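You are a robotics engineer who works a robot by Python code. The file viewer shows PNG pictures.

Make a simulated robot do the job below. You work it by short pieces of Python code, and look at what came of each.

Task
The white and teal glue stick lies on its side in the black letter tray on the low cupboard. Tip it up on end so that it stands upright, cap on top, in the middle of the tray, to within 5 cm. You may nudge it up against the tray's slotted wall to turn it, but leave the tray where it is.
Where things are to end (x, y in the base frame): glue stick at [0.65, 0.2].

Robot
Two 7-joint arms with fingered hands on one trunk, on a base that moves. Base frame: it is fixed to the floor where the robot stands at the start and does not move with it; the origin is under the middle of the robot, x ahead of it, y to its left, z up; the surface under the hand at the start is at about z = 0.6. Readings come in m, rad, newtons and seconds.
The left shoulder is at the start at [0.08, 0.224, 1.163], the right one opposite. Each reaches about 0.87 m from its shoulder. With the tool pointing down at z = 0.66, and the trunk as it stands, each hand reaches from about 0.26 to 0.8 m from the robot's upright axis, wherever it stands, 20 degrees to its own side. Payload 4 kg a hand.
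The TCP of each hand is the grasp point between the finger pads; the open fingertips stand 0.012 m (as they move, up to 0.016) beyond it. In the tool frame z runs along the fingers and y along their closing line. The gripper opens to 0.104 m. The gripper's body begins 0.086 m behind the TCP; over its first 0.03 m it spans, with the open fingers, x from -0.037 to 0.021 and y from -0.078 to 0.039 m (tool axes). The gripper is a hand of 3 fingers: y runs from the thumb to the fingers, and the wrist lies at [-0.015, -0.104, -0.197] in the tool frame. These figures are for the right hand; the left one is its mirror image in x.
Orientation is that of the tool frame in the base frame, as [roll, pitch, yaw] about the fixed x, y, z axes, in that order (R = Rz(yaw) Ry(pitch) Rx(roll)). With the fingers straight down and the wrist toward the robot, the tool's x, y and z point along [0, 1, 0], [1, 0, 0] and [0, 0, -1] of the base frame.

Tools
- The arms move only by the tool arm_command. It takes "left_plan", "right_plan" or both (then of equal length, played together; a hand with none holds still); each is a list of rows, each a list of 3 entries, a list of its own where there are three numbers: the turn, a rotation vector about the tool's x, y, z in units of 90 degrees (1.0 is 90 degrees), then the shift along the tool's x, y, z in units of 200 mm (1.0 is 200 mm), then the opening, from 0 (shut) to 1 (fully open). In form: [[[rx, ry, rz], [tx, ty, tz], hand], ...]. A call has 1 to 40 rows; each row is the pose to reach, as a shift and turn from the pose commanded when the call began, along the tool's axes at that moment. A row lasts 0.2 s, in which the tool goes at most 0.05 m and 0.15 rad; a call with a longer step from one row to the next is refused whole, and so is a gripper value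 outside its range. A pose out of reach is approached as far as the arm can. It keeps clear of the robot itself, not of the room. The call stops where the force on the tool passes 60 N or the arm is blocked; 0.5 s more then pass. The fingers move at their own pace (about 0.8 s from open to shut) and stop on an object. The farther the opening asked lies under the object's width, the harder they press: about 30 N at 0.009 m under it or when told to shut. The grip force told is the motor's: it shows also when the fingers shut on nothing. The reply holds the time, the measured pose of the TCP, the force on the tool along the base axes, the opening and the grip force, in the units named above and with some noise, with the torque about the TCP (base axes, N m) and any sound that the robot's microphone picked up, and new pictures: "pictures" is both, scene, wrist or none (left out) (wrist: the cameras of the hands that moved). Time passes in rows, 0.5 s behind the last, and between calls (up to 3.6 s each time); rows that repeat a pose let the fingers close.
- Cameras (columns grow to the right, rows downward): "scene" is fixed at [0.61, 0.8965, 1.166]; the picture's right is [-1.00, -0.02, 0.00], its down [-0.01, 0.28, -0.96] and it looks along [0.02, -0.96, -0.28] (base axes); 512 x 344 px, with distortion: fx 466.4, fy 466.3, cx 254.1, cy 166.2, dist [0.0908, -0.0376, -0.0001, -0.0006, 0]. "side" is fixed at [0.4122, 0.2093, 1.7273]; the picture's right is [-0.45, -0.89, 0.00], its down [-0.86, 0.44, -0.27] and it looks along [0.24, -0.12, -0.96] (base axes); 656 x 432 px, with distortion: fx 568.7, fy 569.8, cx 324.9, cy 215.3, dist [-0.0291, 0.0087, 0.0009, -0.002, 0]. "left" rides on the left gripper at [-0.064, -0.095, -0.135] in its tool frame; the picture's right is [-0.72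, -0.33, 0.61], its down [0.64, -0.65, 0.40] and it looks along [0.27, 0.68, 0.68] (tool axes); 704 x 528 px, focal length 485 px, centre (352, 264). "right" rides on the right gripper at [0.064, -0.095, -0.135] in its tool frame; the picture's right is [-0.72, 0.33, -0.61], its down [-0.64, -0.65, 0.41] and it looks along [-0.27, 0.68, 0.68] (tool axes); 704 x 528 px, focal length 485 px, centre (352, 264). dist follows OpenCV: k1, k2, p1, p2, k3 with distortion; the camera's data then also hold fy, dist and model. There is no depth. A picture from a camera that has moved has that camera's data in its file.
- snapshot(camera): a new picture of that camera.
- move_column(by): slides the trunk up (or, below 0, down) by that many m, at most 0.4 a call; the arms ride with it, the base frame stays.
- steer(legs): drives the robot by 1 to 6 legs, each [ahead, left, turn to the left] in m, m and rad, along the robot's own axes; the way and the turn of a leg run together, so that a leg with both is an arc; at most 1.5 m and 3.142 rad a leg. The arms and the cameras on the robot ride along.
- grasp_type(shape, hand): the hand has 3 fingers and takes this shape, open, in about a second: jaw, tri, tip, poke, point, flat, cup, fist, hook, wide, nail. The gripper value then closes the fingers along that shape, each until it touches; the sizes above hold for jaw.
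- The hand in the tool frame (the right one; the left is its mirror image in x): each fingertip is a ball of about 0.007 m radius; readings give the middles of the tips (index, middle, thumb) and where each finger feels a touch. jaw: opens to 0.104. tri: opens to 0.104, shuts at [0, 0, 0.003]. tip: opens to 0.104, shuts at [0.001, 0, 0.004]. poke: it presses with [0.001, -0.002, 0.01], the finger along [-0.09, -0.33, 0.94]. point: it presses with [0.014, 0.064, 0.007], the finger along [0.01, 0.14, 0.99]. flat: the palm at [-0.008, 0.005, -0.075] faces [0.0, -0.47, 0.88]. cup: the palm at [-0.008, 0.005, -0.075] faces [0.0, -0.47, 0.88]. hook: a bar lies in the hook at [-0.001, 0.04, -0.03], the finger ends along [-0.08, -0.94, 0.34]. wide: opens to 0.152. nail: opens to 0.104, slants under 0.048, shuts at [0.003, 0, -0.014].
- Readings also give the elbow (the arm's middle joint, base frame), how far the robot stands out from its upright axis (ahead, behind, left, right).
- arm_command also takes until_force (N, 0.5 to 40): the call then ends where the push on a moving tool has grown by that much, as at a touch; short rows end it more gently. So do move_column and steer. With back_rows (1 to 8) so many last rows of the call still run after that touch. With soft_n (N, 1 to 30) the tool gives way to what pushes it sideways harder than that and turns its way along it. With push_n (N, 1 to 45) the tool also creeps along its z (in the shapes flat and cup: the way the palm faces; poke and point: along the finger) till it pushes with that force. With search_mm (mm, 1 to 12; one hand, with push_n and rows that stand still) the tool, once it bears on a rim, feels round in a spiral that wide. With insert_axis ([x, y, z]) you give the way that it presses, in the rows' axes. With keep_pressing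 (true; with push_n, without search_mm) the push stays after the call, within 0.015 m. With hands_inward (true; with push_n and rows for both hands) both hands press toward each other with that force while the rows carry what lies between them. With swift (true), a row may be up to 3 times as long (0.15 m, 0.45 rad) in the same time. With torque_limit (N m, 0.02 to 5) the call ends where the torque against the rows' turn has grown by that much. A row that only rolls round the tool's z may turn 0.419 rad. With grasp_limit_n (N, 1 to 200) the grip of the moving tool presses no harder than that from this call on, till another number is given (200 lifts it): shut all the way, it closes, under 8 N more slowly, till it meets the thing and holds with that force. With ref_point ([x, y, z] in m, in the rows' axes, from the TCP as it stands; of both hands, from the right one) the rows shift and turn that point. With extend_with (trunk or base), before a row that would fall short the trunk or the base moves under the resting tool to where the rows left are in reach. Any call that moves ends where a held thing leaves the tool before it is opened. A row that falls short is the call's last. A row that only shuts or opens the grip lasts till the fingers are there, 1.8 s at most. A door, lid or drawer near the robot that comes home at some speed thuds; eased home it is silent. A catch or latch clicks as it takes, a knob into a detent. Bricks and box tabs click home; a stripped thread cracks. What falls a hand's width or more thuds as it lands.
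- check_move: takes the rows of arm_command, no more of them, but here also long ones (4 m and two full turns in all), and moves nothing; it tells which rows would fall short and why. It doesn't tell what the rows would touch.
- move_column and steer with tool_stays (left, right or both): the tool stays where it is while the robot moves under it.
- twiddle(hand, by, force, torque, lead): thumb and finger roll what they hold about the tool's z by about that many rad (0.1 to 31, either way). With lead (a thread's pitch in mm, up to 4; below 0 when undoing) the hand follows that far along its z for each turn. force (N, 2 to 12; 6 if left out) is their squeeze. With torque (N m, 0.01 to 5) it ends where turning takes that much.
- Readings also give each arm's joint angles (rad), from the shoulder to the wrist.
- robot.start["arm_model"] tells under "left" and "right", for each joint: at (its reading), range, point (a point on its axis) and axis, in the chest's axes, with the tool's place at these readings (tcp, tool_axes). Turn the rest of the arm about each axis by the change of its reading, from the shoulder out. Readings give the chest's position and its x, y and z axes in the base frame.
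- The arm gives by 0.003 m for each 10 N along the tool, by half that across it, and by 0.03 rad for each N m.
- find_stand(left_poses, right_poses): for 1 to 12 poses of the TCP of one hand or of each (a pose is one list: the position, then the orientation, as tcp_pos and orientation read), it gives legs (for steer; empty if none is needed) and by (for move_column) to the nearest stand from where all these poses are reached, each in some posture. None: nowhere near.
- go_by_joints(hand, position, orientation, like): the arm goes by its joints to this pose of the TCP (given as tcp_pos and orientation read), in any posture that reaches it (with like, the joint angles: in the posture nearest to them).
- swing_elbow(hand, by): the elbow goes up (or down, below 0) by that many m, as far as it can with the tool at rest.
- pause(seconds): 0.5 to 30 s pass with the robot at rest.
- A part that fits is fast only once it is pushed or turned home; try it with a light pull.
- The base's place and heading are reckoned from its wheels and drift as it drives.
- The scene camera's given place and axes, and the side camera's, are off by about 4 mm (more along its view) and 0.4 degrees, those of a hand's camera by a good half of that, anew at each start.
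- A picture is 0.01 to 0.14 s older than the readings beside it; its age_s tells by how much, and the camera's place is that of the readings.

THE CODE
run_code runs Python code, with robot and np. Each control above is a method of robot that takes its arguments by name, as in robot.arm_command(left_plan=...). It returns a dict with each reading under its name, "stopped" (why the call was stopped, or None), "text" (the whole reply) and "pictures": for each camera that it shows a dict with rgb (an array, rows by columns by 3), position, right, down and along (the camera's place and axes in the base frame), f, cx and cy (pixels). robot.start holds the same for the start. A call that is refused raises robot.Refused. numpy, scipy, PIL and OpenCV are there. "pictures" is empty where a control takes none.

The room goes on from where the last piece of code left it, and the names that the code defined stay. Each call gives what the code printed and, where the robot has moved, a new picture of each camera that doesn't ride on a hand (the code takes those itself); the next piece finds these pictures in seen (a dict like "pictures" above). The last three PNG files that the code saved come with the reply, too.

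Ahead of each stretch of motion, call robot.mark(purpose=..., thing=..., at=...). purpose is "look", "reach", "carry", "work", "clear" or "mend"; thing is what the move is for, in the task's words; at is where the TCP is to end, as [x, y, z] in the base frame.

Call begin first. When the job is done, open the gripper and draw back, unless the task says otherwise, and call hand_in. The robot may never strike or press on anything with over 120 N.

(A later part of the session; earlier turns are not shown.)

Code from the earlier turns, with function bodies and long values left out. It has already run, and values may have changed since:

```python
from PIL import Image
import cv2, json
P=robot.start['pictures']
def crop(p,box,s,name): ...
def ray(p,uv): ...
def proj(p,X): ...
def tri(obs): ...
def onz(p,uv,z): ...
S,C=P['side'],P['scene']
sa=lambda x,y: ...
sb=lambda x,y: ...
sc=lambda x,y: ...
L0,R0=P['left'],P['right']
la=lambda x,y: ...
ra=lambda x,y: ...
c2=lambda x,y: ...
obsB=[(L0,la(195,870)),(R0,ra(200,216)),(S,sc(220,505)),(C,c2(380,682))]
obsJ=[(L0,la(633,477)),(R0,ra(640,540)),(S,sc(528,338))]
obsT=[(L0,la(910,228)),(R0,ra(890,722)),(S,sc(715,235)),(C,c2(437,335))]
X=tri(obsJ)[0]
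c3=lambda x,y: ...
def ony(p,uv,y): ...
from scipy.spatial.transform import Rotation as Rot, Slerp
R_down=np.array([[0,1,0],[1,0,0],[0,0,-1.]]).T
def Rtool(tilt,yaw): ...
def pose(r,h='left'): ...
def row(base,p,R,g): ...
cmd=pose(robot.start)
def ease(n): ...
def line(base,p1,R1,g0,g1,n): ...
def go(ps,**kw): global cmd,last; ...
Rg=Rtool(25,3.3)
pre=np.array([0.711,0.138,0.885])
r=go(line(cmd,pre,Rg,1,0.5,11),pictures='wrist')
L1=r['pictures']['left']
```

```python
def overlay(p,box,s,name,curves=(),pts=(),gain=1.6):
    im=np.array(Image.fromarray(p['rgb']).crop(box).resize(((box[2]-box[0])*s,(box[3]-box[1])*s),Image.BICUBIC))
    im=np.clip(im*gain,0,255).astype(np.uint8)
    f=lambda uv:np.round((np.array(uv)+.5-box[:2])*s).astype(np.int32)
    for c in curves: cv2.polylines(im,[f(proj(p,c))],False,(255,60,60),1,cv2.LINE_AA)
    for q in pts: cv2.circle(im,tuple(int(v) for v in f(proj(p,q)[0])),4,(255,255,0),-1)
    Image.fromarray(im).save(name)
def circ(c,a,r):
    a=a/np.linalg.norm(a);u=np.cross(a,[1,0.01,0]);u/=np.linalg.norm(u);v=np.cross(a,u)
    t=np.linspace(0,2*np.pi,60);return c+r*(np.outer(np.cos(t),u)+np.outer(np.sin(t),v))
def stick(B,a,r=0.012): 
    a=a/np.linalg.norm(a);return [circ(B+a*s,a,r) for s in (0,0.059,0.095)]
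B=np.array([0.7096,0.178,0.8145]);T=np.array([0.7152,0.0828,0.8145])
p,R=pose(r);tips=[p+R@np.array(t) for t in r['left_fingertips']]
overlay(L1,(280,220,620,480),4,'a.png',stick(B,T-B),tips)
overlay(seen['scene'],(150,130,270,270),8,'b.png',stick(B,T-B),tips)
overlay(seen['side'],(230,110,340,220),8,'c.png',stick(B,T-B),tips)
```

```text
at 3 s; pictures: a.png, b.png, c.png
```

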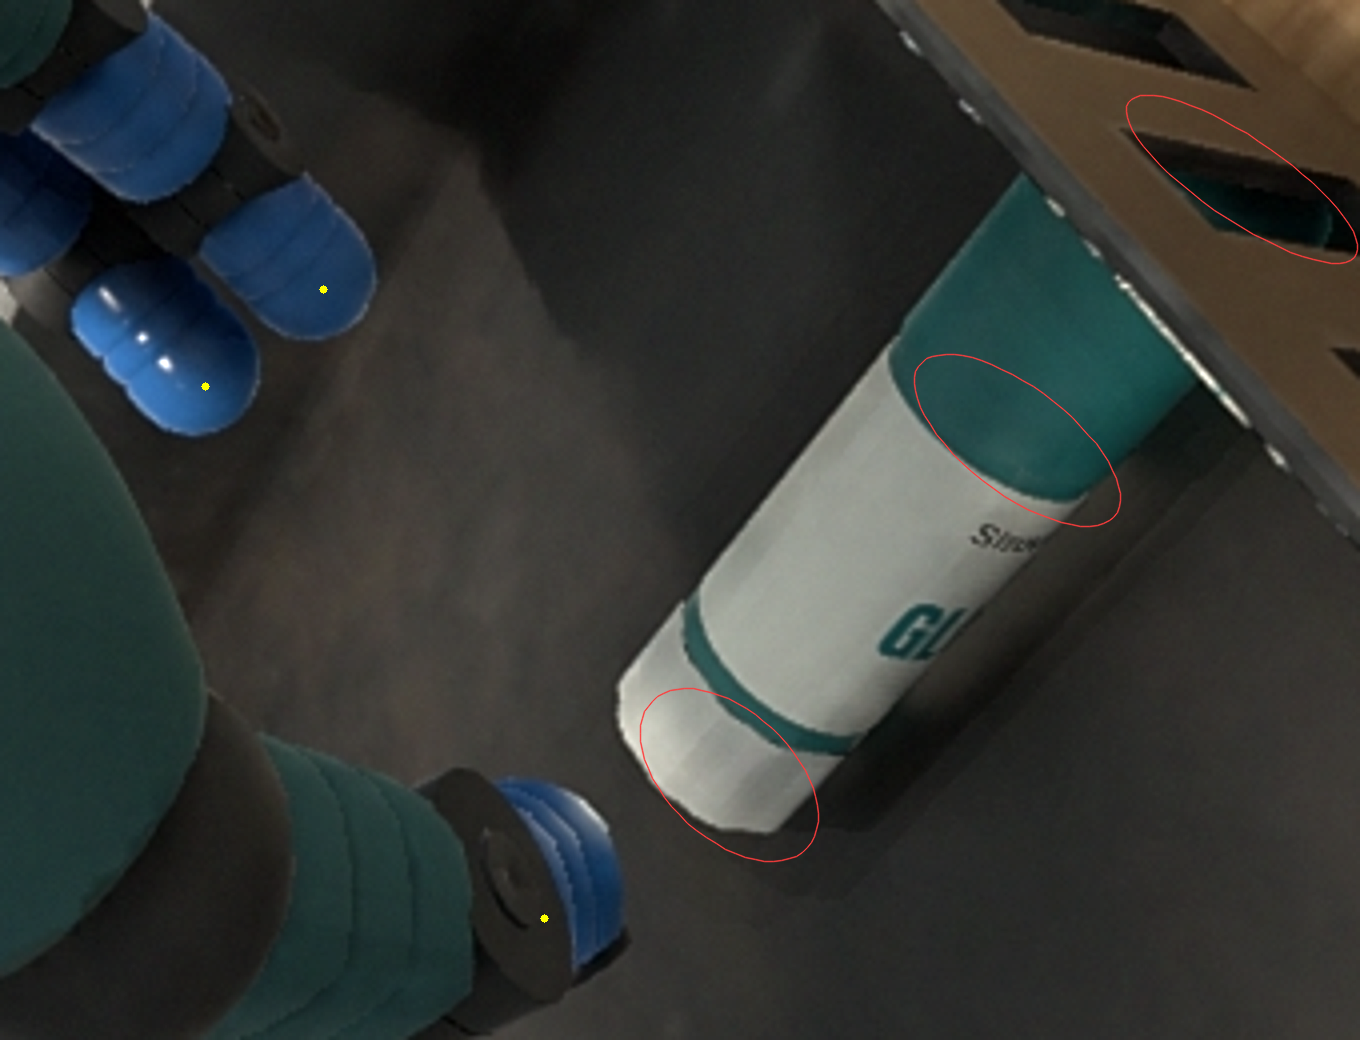

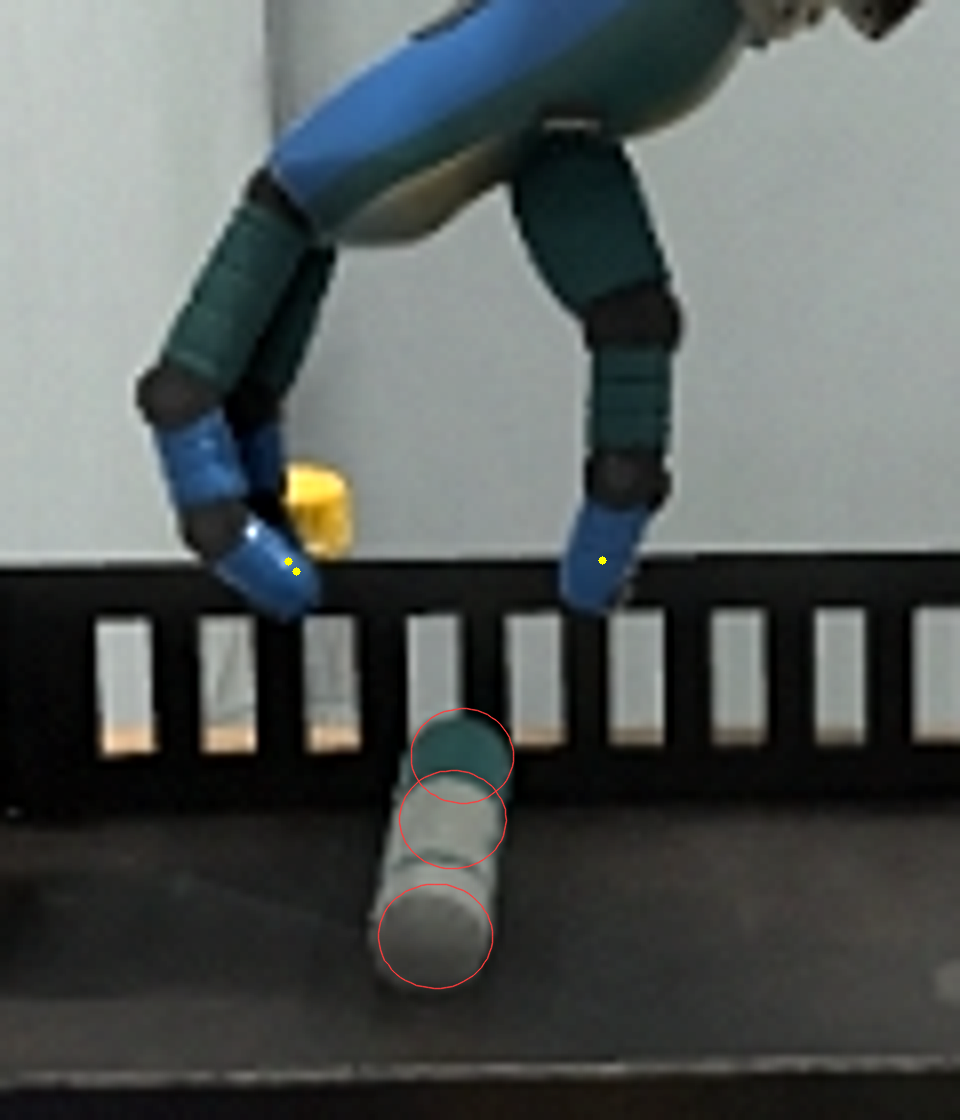

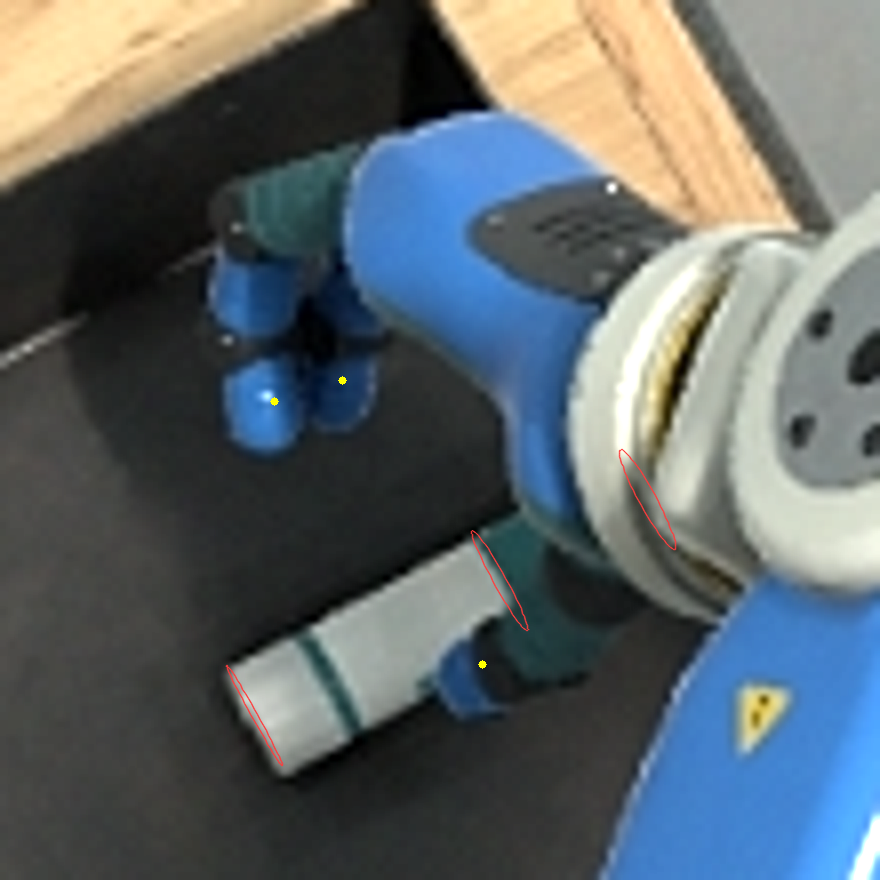

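```python
from scipy.optimize import least_squares
def adj(p,d):
    q=dict(p);R=np.array([p['right'],p['down'],p['along']])
    q['position']=np.array(p['position'])+R.T@d[:3]
    R2=Rot.from_rotvec(d[3:]).as_matrix()@R
    q['right'],q['down'],q['along']=R2;return q
l1=lambda x,y:(280+x/4-.5,220+y/4-.5)
cb=lambda x,y:(150+x/8-.5,130+y/8-.5)
sd=lambda x,y:(230+x/8-.5,110+y/8-.5)
p0,R0p=pose(robot.start);tipsL0=[p0+R0p@np.array(t) for t in robot.start['left_fingertips']]
p0,R0p=pose(robot.start,'right');tipsR0=[p0+R0p@np.array(t) for t in robot.start['right_fingertips']]
cam={'S':0,'C':1,'L':2,'R':3}
known=[('L',L1,tips[0],l1(312,275),1.5),('L',L1,tips[1],l1(195,372),1.5),('C',C,tips[1],cb(287,585),1),('C',C,tips[2],cb(592,580),1),
 ('S',S,tips[1],sd(264,415),1),('S',S,tips[0],sd(342,398),1),('S',S,tips[2],sd(470,682),1.3),('R',R0,tipsR0[0],(364,252),2),('R',R0,tipsR0[1],(391,276),2)]
ob=[('L',L0,0,la(195,870),.8),('R',R0,0,ra(200,216),.8),('S',S,0,sc(222,505),.6),('C',C,0,c2(380,682),.5),('L',L1,0,l1(700,745),1.5),
    ('L',L0,1,la(633,477),.8),('R',R0,1,ra(640,540),.8),('S',S,1,sc(528,338),.6),('L',L1,1,l1(992,418),1.5),
    ('L',L0,2,la(910,228),1),('R',R0,2,ra(890,722),1),('S',S,2,sc(715,235),.8),('C',C,2,c2(437,335),.7)]
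free=[[('S',S,sa(605,193)),('C',C,sb(246,246)),('L',L0,(582,56))],
      [('S',S,sa(608,115)),('C',C,sb(228,126)),('L',L1,(384,87)),('R',R0,(212,140))],
      [('S',S,sa(66,398)),('C',C,sb(88,381)),('L',L0,(379,190))]]
def res(x):
    d=x[:24].reshape(4,6);Bq=x[24:27];a=np.array([np.sin(x[27]),-np.cos(x[27]),0]);ss=[0,x[28],x[29]]
    e=[]
    for i in range(4):
        k=1 if i<2 else .55
        e+=list(d[i,:3]/(k*np.array([.003,.003,.005])))+list(d[i,3:]/(k*np.radians(.3)))
    for c,p,X,uv,s in known: e+=list((proj(adj(p,d[cam[c]]),X)[0]-uv)/s)
    for c,p,i,uv,s in ob: e+=list((proj(adj(p,d[cam[c]]),Bq+a*ss[i])[0]-uv)/s)
    for j,f in enumerate(free):
        for c,p,uv in f: e+=list((proj(adj(p,d[cam[c]]),x[30+3*j:33+3*j])[0]-uv)/2)
    return np.array(e)
x0=np.r_[np.zeros(24),B,0.058,0.059,0.095,.818,.09,.803,.825,.082,.86,.81,.33,.86]
sol=least_squares(res,x0,x_scale=1e-3,diff_step=None)
x=sol.x;cov=np.linalg.inv(sol.jac.T@sol.jac)
print(x[24:],np.sqrt(np.diag(cov))[24:],np.degrees(x[27]));print(np.round(sol.fun,1));D=x[:24].reshape(4,6);print(D)
Bq=x[24:27];ax=np.array([np.sin(x[27]),-np.cos(x[27]),0])
overlay(adj(L1,D[2]),(280,220,620,480),4,'a.png',stick(Bq,ax),tips)
```

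```text
[0.7096 0.1761 0.8178 0.0498 0.0588 0.0945 0.8172 0.0892 0.8065 0.8238
 0.08   0.8626 0.8108 0.3281 0.8646] [0.0007 0.0007 0.0008 0.0072 0.0005 0.0007 0.0031 0.0023 0.0036 0.0024
 0.0012 0.0018 0.0023 0.0018 0.0025] 2.852714492231715
[ 0.2 -0.3  0.1 -0.5 -0.1 -0.2  0.1 -0.4  0.2 -0.9 -0.2  0.1  0.8  0.7
 -0.5  0.3  0.5  0.6  0.9 -0.7  0.6 -0.3 -0.9 -0.2 -0.   0.1  0.1 -0.
 -0.7 -0.1  0.5  0.3  0.7  0.3 -0.5 -0.3  0.7 -0.2  0.3 -0.3 -0.3 -0.
 -0.3 -0.5  0.2  0.1 -0.3 -0.2 -0.3  0.1  0.8  0.9 -0.3  0.2  0.  -0.1
  0.1 -0.1  0.1 -0.4  0.1  0.2  0.1  0.2 -0.3  0.4  0.2 -0.8  0.1  0.1
  0.3  0.4 -0.2 -0.3  0.1  0.1  0.5  0.4  0.1 -0.1  0.2 -0.5 -0.1 -0.2
  0.3  0.3 -0.2 -0.2]
[[ 0.0005 -0.001   0.0003 -0.0024 -0.0004 -0.001 ]
 [ 0.0003 -0.0012  0.0008 -0.0045 -0.0012  0.0004]
 [ 0.0014  0.0011 -0.0014  0.0009  0.0015  0.0016]
 [ 0.0015 -0.0011  0.0017 -0.0009 -0.0026 -0.0005]]
at 3 s; pictures: a.png
```

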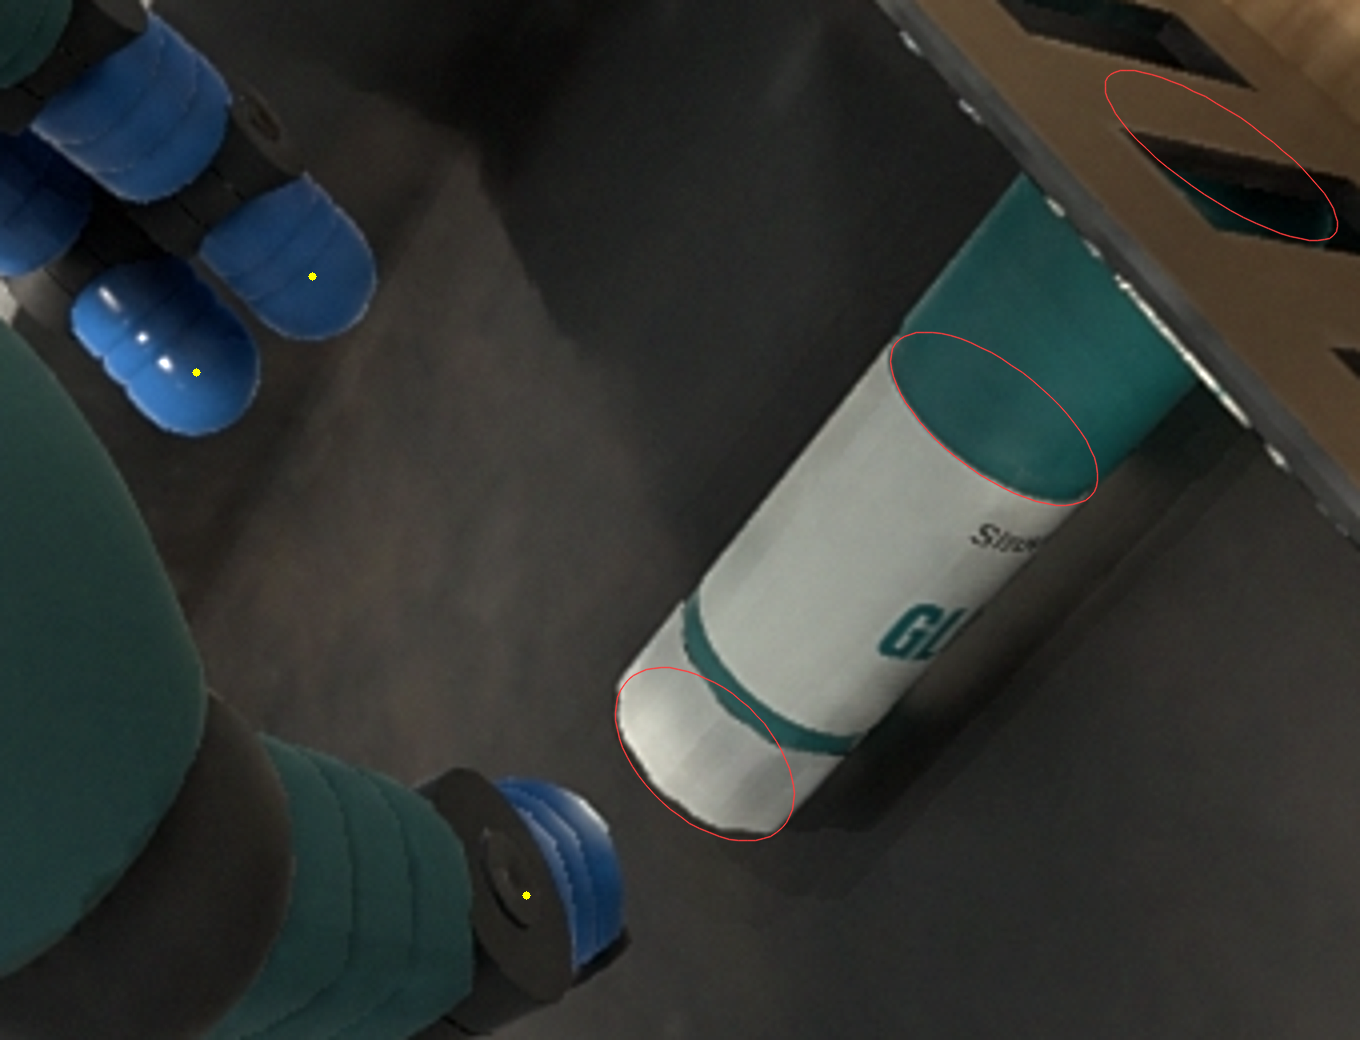

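```python
Rg=Rtool(25,3.0)
G=np.array([0.7122,0.1348,0.8197])
robot.mark(purpose='reach',thing='glue stick',at=list(G))
r=go(line(cmd,G,Rg,.5,.45,6),pictures='wrist')
L2=r['pictures']['left']
p,R=pose(r);tips=[p+R@np.array(t) for t in r['left_fingertips']];print(np.array(tips))
overlay(adj(L2,D[2]),(230,180,570,480),3,'a.png',stick(Bq,ax),tips)
sn=robot.snapshot(camera='scene');sn=sn['pictures']['scene']
overlay(adj(sn,D[1]),(150,150,280,280),8,'b.png',stick(Bq,ax),tips)
```

```text
time: 5.0
left_tcp_pos: [0.7105, 0.1336, 0.8216]
left_orientation: [-3.14, -0.439, 1.626]
left_wrist_force: [0.2, 0.3, 0.0]
left_torque: [-0.02, 0.0, -0.01]
left_width: 0.0467
left_gripper_force: 0.1
left_shape: jaw
left_fingertips: [[-0.0056, 0.0303, 0.0042], [0.0112, 0.0302, 0.0036], [-0.0003, -0.031, 0.0032]]
left_joint angles: [1.014, 0.391, -0.925, 1.162, 0.265, -1.45, 0.766]
left_elbow: [0.3677, 0.2761, 1.0246]
left joints allow a turn about the tool's z of: [1.396, -0.873]
trunk travel left (down, up): [-0.575, 0.365]
robot x, y, heading: [-0.0009, -0.0008, 0.002]
stands out: [0.776, 0.304, 0.352, 0.43]
chest position: [0.0028, -0.0008, 1.1568]
chest axes: [[1.0, 0.0, -0.0031], [0.0, 1.0, 0.0002], [0.0031, -0.0002, 1.0]]
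[[0.7409 0.132  0.8154]
 [0.74   0.1469 0.8231]
 [0.6795 0.133  0.8186]]
at 5 s; pictures: scene, side, a.png, b.png
```

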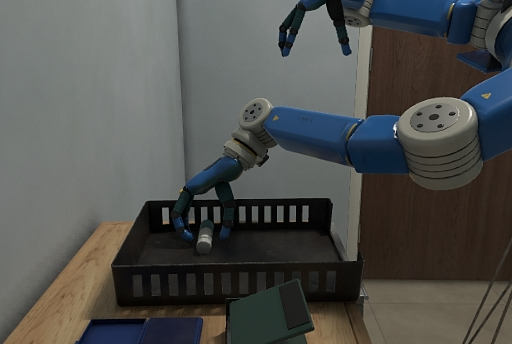

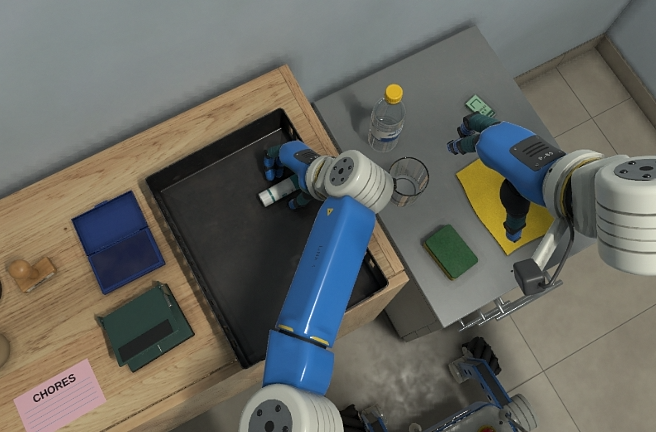

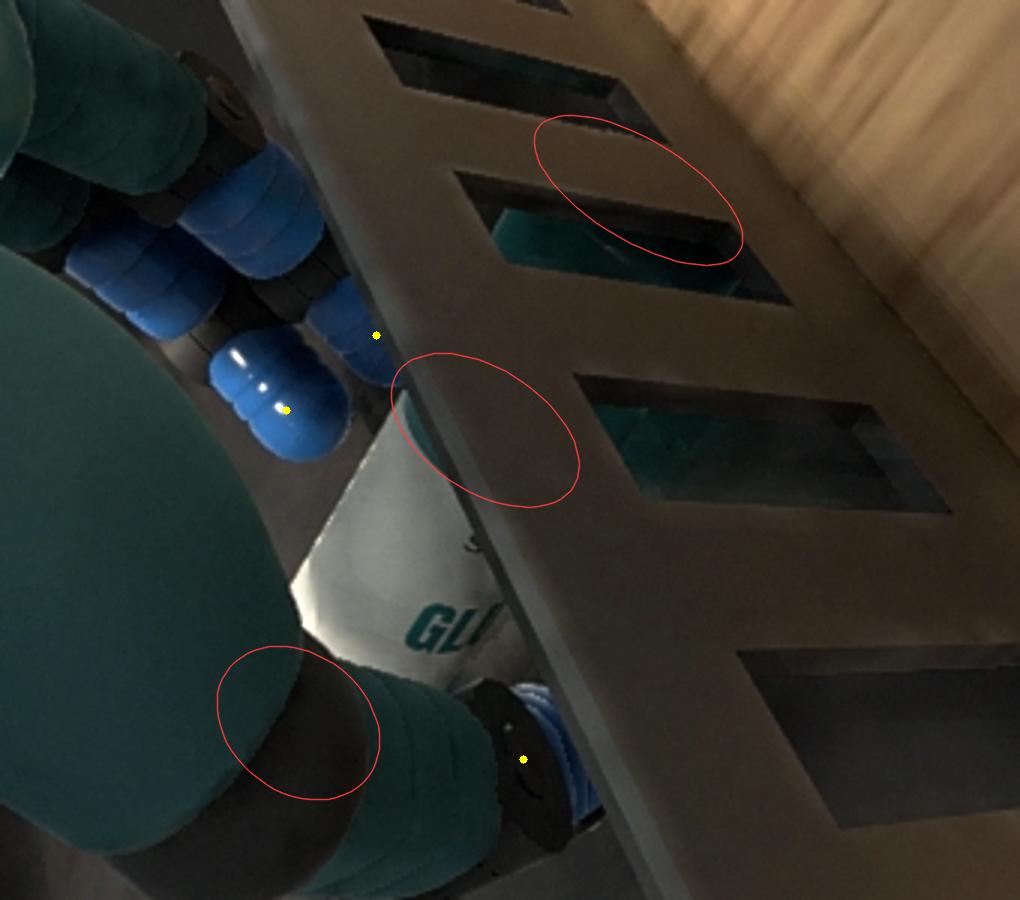

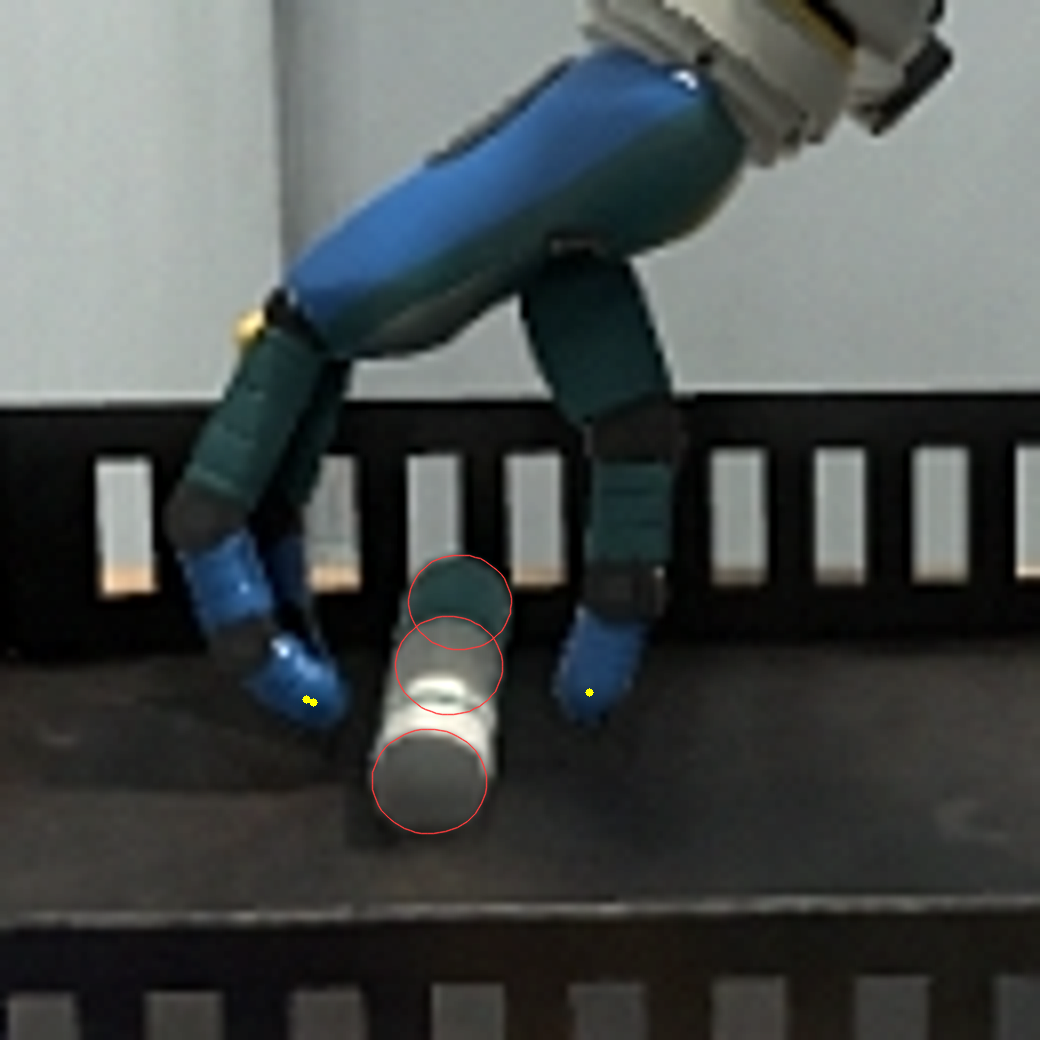

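```python
G2=G+[0.001,0,-0.0012]
r=go([(G2,Rg,0.3),(G2,Rg,0.0),(G2,Rg,0.0)],grasp_limit_n=10,pictures='wrist')
L3=r['pictures']['left']
p,R=pose(r);tips=[p+R@np.array(t) for t in r['left_fingertips']];print(np.array(tips))
overlay(adj(L3,D[2]),(230,180,570,480),3,'a.png',stick(Bq,ax),tips)
sn=robot.snapshot(camera='scene');sn=sn['pictures']['scene']
overlay(adj(sn,D[1]),(150,150,280,280),8,'b.png',stick(Bq,ax),tips)
```

```text
time: 6.9
left_tcp_pos: [0.7112, 0.1322, 0.8201]
left_orientation: [-3.139, -0.44, 1.625]
left_wrist_force: [-0.4, -0.4, 0.2]
left_mean force: [-0.02, 0.25, -0.04]
left_torque: [0.0, -0.02, 0.03]
left_width: 0.0203
left_gripper_force: 9.8
left_shape: jaw
left_fingertips: [[-0.0062, 0.0156, 0.004], [0.0112, 0.0152, 0.004], [0.0007, -0.0192, 0.0032]]
left_touch: [[-0.0049, 0.0108, 0.0023], [0.0095, 0.0106, 0.0043], [-0.0019, -0.014, 0.0039]]
left_joint angles: [1.016, 0.387, -0.925, 1.152, 0.265, -1.443, 0.764]
left_elbow: [0.3699, 0.2714, 1.0226]
left joints allow a turn about the tool's z of: [1.396, -0.873]
trunk travel left (down, up): [-0.575, 0.365]
robot x, y, heading: [-0.0009, -0.0008, 0.002]
stands out: [0.767, 0.304, 0.351, 0.43]
chest position: [0.0028, -0.0008, 1.1568]
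chest axes: [[1.0, 0.0, -0.0031], [0.0, 1.0, 0.0002], [0.0031, -0.0002, 1.0]]
[[0.727  0.1292 0.8138]
 [0.7257 0.1449 0.8212]
 [0.6919 0.1331 0.8175]]
at 7 s; pictures: scene, side, a.png, b.png
```

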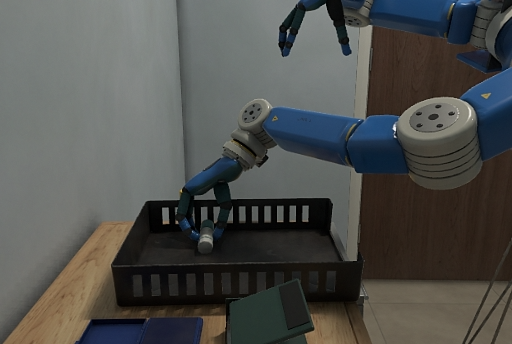

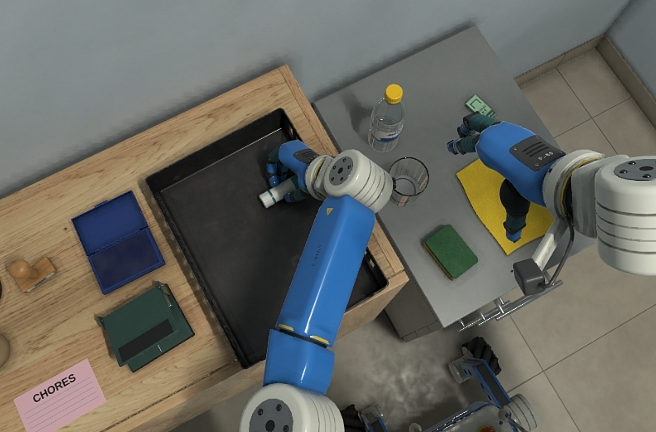

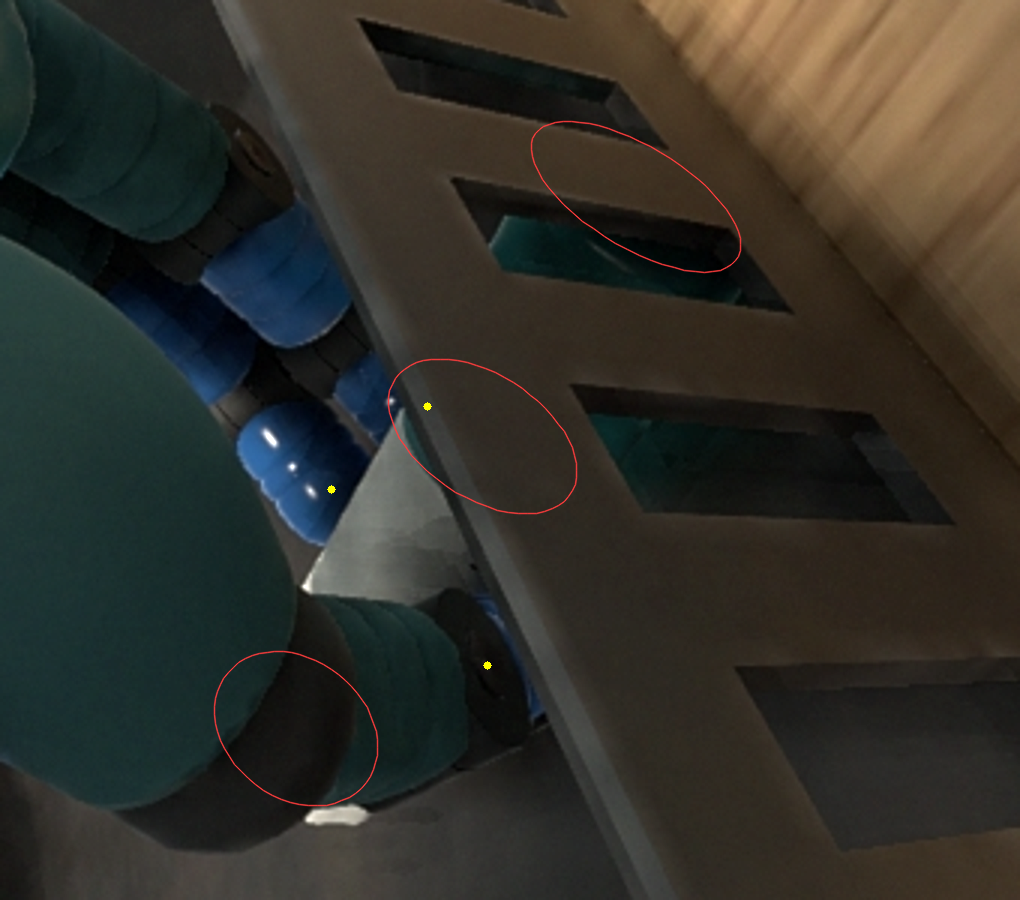

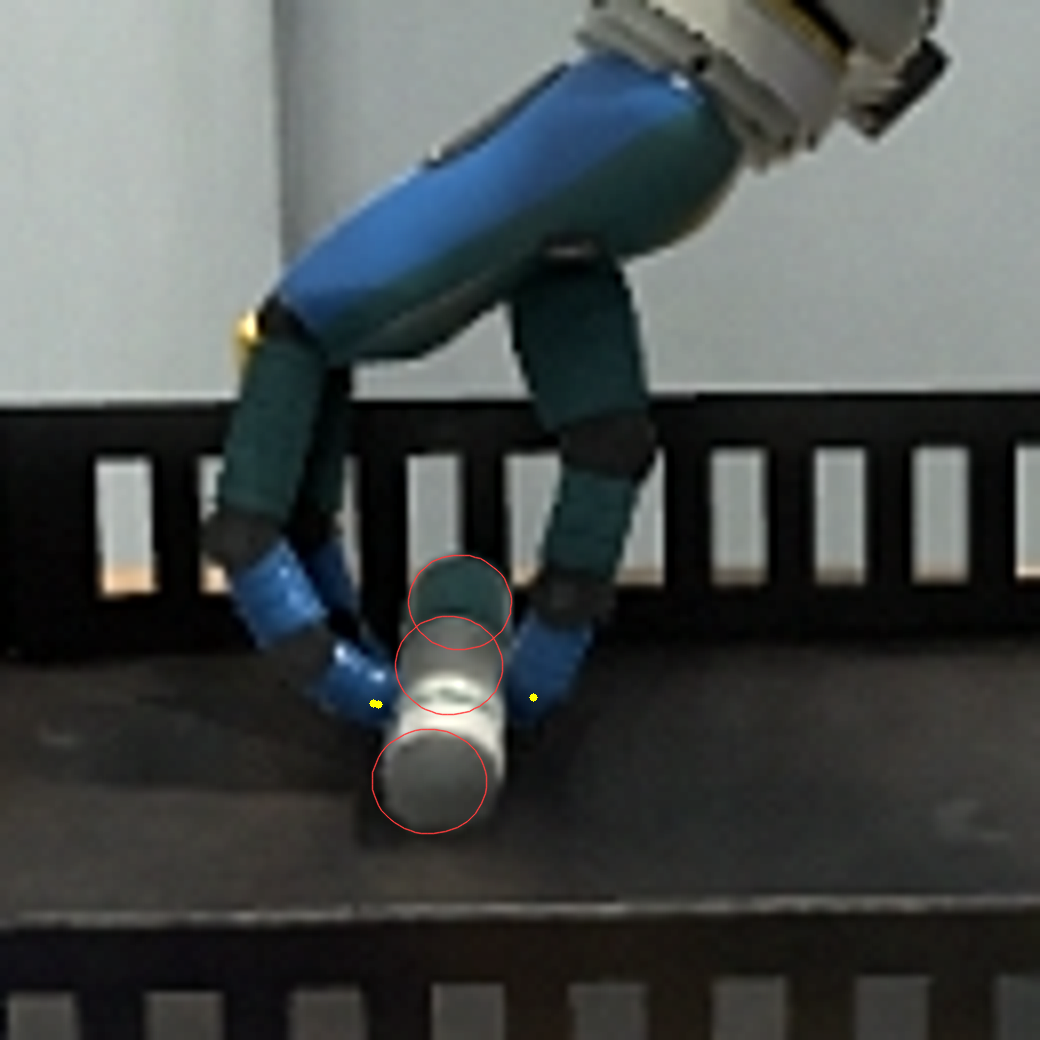

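```python
pg,Rgm=pose(r)
yw=np.radians(4.4);a_now=np.array([np.sin(yw),-np.cos(yw),0]);B_now=np.array([0.7075,0.176,0.8178])
a_t=Rgm.T@a_now;B_t=Rgm.T@(B_now-pg);print(a_t,B_t)
def upright(Rc,a_t):
    a=Rc@a_t;k=np.cross(a,[0,0,1.]);return Rot.from_rotvec(k/np.linalg.norm(k)*np.arctan2(np.linalg.norm(k),a[2])).as_matrix()@Rc
Rf=Rot.from_euler('z',50,degrees=True).as_matrix()@upright(cmd[1],a_t)
Hov=np.array([0.65,0.2,0.806+0.022])-Rf@B_t
print(Hov,Rf, 'wrist',Hov+Rf@[0.015,-0.104,-0.197])
n=22;ts=np.arange(1,n+1)/n
p0=cmd[0];cp=[p0,p0+[0,0.012,0.075],Hov+[0.01,-0.01,0.035],Hov]
sl=Slerp([0,1],Rot.from_matrix([cmd[1],Rf]))
ps=[]
for t in ts:
    s=0.4*t+0.6*(0.5-0.5*np.cos(np.pi*t))
    pp=(1-s)**3*cp[0]+3*(1-s)**2*s*cp[1]+3*(1-s)*s*s*cp[2]+s**3*cp[3]
    u=np.clip((t-0.08)/0.92,0,1);u=0.3*u+0.7*(0.5-0.5*np.cos(np.pi*u))
    ps.append((pp,sl(min(u,1)).as_matrix(),0.0))
prev=cmd
for pp,RR,g in ps:
    b=pp+RR@B_t;a=RR@a_t
    print(pp,round(Rot.from_matrix(prev[1].T@RR).magnitude(),3),'low',round(b[2]-0.012*np.sqrt(max(0,1-a[2]**2)),3),'cap',b+a*.095,'wrist',pp+RR@[0.015,-0.104,-0.197]);prev=(pp,RR)
print(robot.check_move(left_plan=[row(cmd,*q) for q in ps])['text'])
```

```text
[-0.9045  0.0215 -0.4259] [ 0.0388 -0.0013  0.0208]
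[0.6483 0.2016 0.872 ] [[-0.3343  0.5844  0.7394]
 [ 0.2648  0.8111 -0.5215]
 [-0.9045  0.0215 -0.4259]] wrist [0.4369 0.2239 0.9401]
[0.7131 0.1356 0.8232] 0.0 low 0.809 cap [0.7166 0.0847 0.8211] wrist [0.6129 0.0606 1.0081]
[0.7128 0.1368 0.829 ] 0.007 low 0.814 cap [0.7164 0.0858 0.8272] wrist [0.6123 0.0625 1.014 ]
[0.7122 0.1384 0.8356] 0.037 low 0.82 cap [0.7165 0.0874 0.8354] wrist [0.6096 0.0681 1.0211]
[0.711  0.1404 0.8429] 0.051 low 0.825 cap [0.7163 0.0897 0.8449] wrist [0.6055 0.0757 1.0287]
[0.7092 0.1431 0.8505] 0.065 low 0.83 cap [0.7157 0.0926 0.8553] wrist [0.5998 0.0853 1.0364]
[0.7067 0.1463 0.8581] 0.078 low 0.835 cap [0.7145 0.0964 0.8663] wrist [0.5924 0.0967 1.0434]
[0.7035 0.15   0.8654] 0.09 low 0.839 cap [0.7126 0.1012 0.8775] wrist [0.5834 0.1097 1.0492]
[0.6995 0.1542 0.8721] 0.1 low 0.843 cap [0.7099 0.107  0.8884] wrist [0.5726 0.1237 1.0532]
[0.695  0.1589 0.878 ] 0.108 low 0.845 cap [0.7064 0.1137 0.8989] wrist [0.5604 0.1384 1.055 ]
[0.6899 0.1639 0.8828] 0.114 low 0.847 cap [0.7021 0.1213 0.9083] wrist [0.5471 0.1532 1.0541]
[0.6845 0.169  0.8865] 0.119 low 0.848 cap [0.6971 0.1296 0.9166] wrist [0.533  0.1674 1.0505]
[0.679  0.174  0.8889] 0.121 low 0.848 cap [0.6916 0.1384 0.9233] wrist [0.5187 0.1806 1.0442]
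[0.6736 0.1789 0.8902] 0.12 low 0.847 cap [0.6858 0.1474 0.9285] wrist [0.5047 0.1923 1.0356]
[0.6685 0.1835 0.8902] 0.118 low 0.846 cap [0.68   0.1563 0.932 ] wrist [0.4915 0.2022 1.025 ]
[0.6639 0.1876 0.8893] 0.113 low 0.844 cap [0.6742 0.1648 0.9339] wrist [0.4794 0.2101 1.013 ]
[0.6598 0.1912 0.8876] 0.106 low 0.841 cap [0.6689 0.1727 0.9344] wrist [0.4687 0.2159 1.0003]
[0.6564 0.1942 0.8852] 0.097 low 0.839 cap [0.664  0.1797 0.9336] wrist [0.4596 0.22   0.9874]
[0.6537 0.1966 0.8825] 0.087 low 0.837 cap [0.6598 0.1858 0.932 ] wrist [0.4522 0.2225 0.9751]
[0.6516 0.1985 0.8796] 0.075 low 0.834 cap [0.6563 0.1909 0.9299] wrist [0.4464 0.2237 0.9638]
[0.6501 0.1999 0.8767] 0.062 low 0.832 cap [0.6535 0.1949 0.9274] wrist [0.442  0.2242 0.954 ]
[0.649  0.2009 0.8741] 0.048 low 0.83 cap [0.6514 0.1979 0.9251] wrist [0.4389 0.2241 0.946 ]
[0.6483 0.2016 0.872 ] 0.033 low 0.828 cap [0.65  0.2   0.923] wrist [0.4369 0.2239 0.9401]
every row is in reach
left fingertips at the last pose, as now bent (base frame): [[0.661, 0.209, 0.878], [0.655, 0.213, 0.862], [0.638, 0.183, 0.872]]
at 7 s; pictures: scene, side
```

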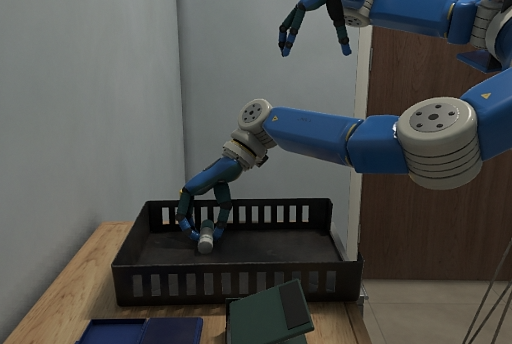

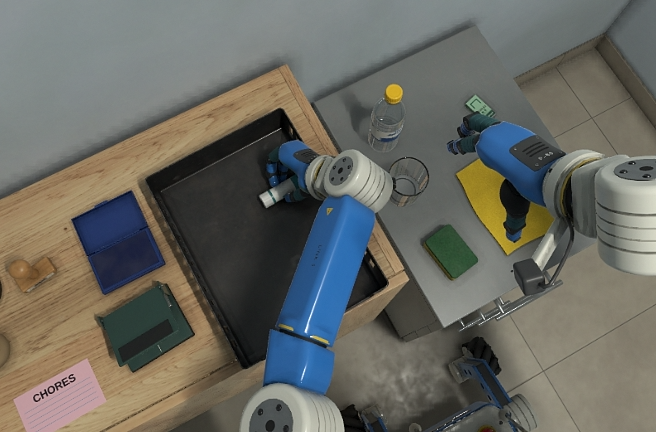

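```python
robot.mark(purpose='carry',thing='glue stick',at=[0.648,0.202,0.85])
r=go(ps,pictures='wrist')
L4=r['pictures']['left']
p,R=pose(r);tips=[p+R@np.array(t) for t in r['left_fingertips']]
Bh=p+R@B_t;ah=R@a_t;print(Bh,ah)
overlay(adj(L4,D[2]),(230,150,600,520),3,'a.png',stick(Bh,ah),tips)
C4=robot.snapshot(camera='scene')['pictures']['scene'];S4=robot.snapshot(camera='side')['pictures']['side']
overlay(adj(C4,D[1]),(190,165,290,265),10,'b.png',stick(Bh,ah),tips)
overlay(adj(S4,D[0]),(225,170,325,270),10,'c.png',stick(Bh,ah),tips)
```

```text
time: 11.7
left_tcp_pos: [0.647, 0.2016, 0.8741]
left_orientation: [3.097, 1.128, 2.473]
left_wrist_force: [-0.1, -0.5, -0.4]
left_torque: [0.01, -0.01, 0.0]
left_width: 0.0179
left_gripper_force: 10.0
left_shape: jaw
left_fingertips: [[-0.0056, 0.0156, 0.0044], [0.0112, 0.0152, 0.004], [0.0007, -0.0192, 0.0032]]
left_touch: [[-0.0054, 0.0107, 0.0032], [0.0113, 0.01, 0.0041], [0.0003, -0.0137, 0.0035]]
left_joint angles: [0.133, 0.403, -0.271, 1.906, -0.227, -0.819, 1.953]
left_elbow: [0.1433, 0.3388, 0.8713]
left joints allow a turn about the tool's z of: [5.585, -2.443]
trunk travel left (down, up): [-0.575, 0.365]
robot x, y, heading: [-0.0009, -0.0008, 0.002]
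stands out: [0.671, 0.304, 0.413, 0.43]
chest position: [0.0034, 0.0005, 1.1593]
chest axes: [[1.0, 0.0, -0.0024], [0.0, 1.0, -0.0003], [0.0024, 0.0003, 1.0]]
[0.6485 0.2    0.8301] [0.0033 0.0005 1.    ]
at 12 s; pictures: scene, side, a.png, b.png, c.png
```

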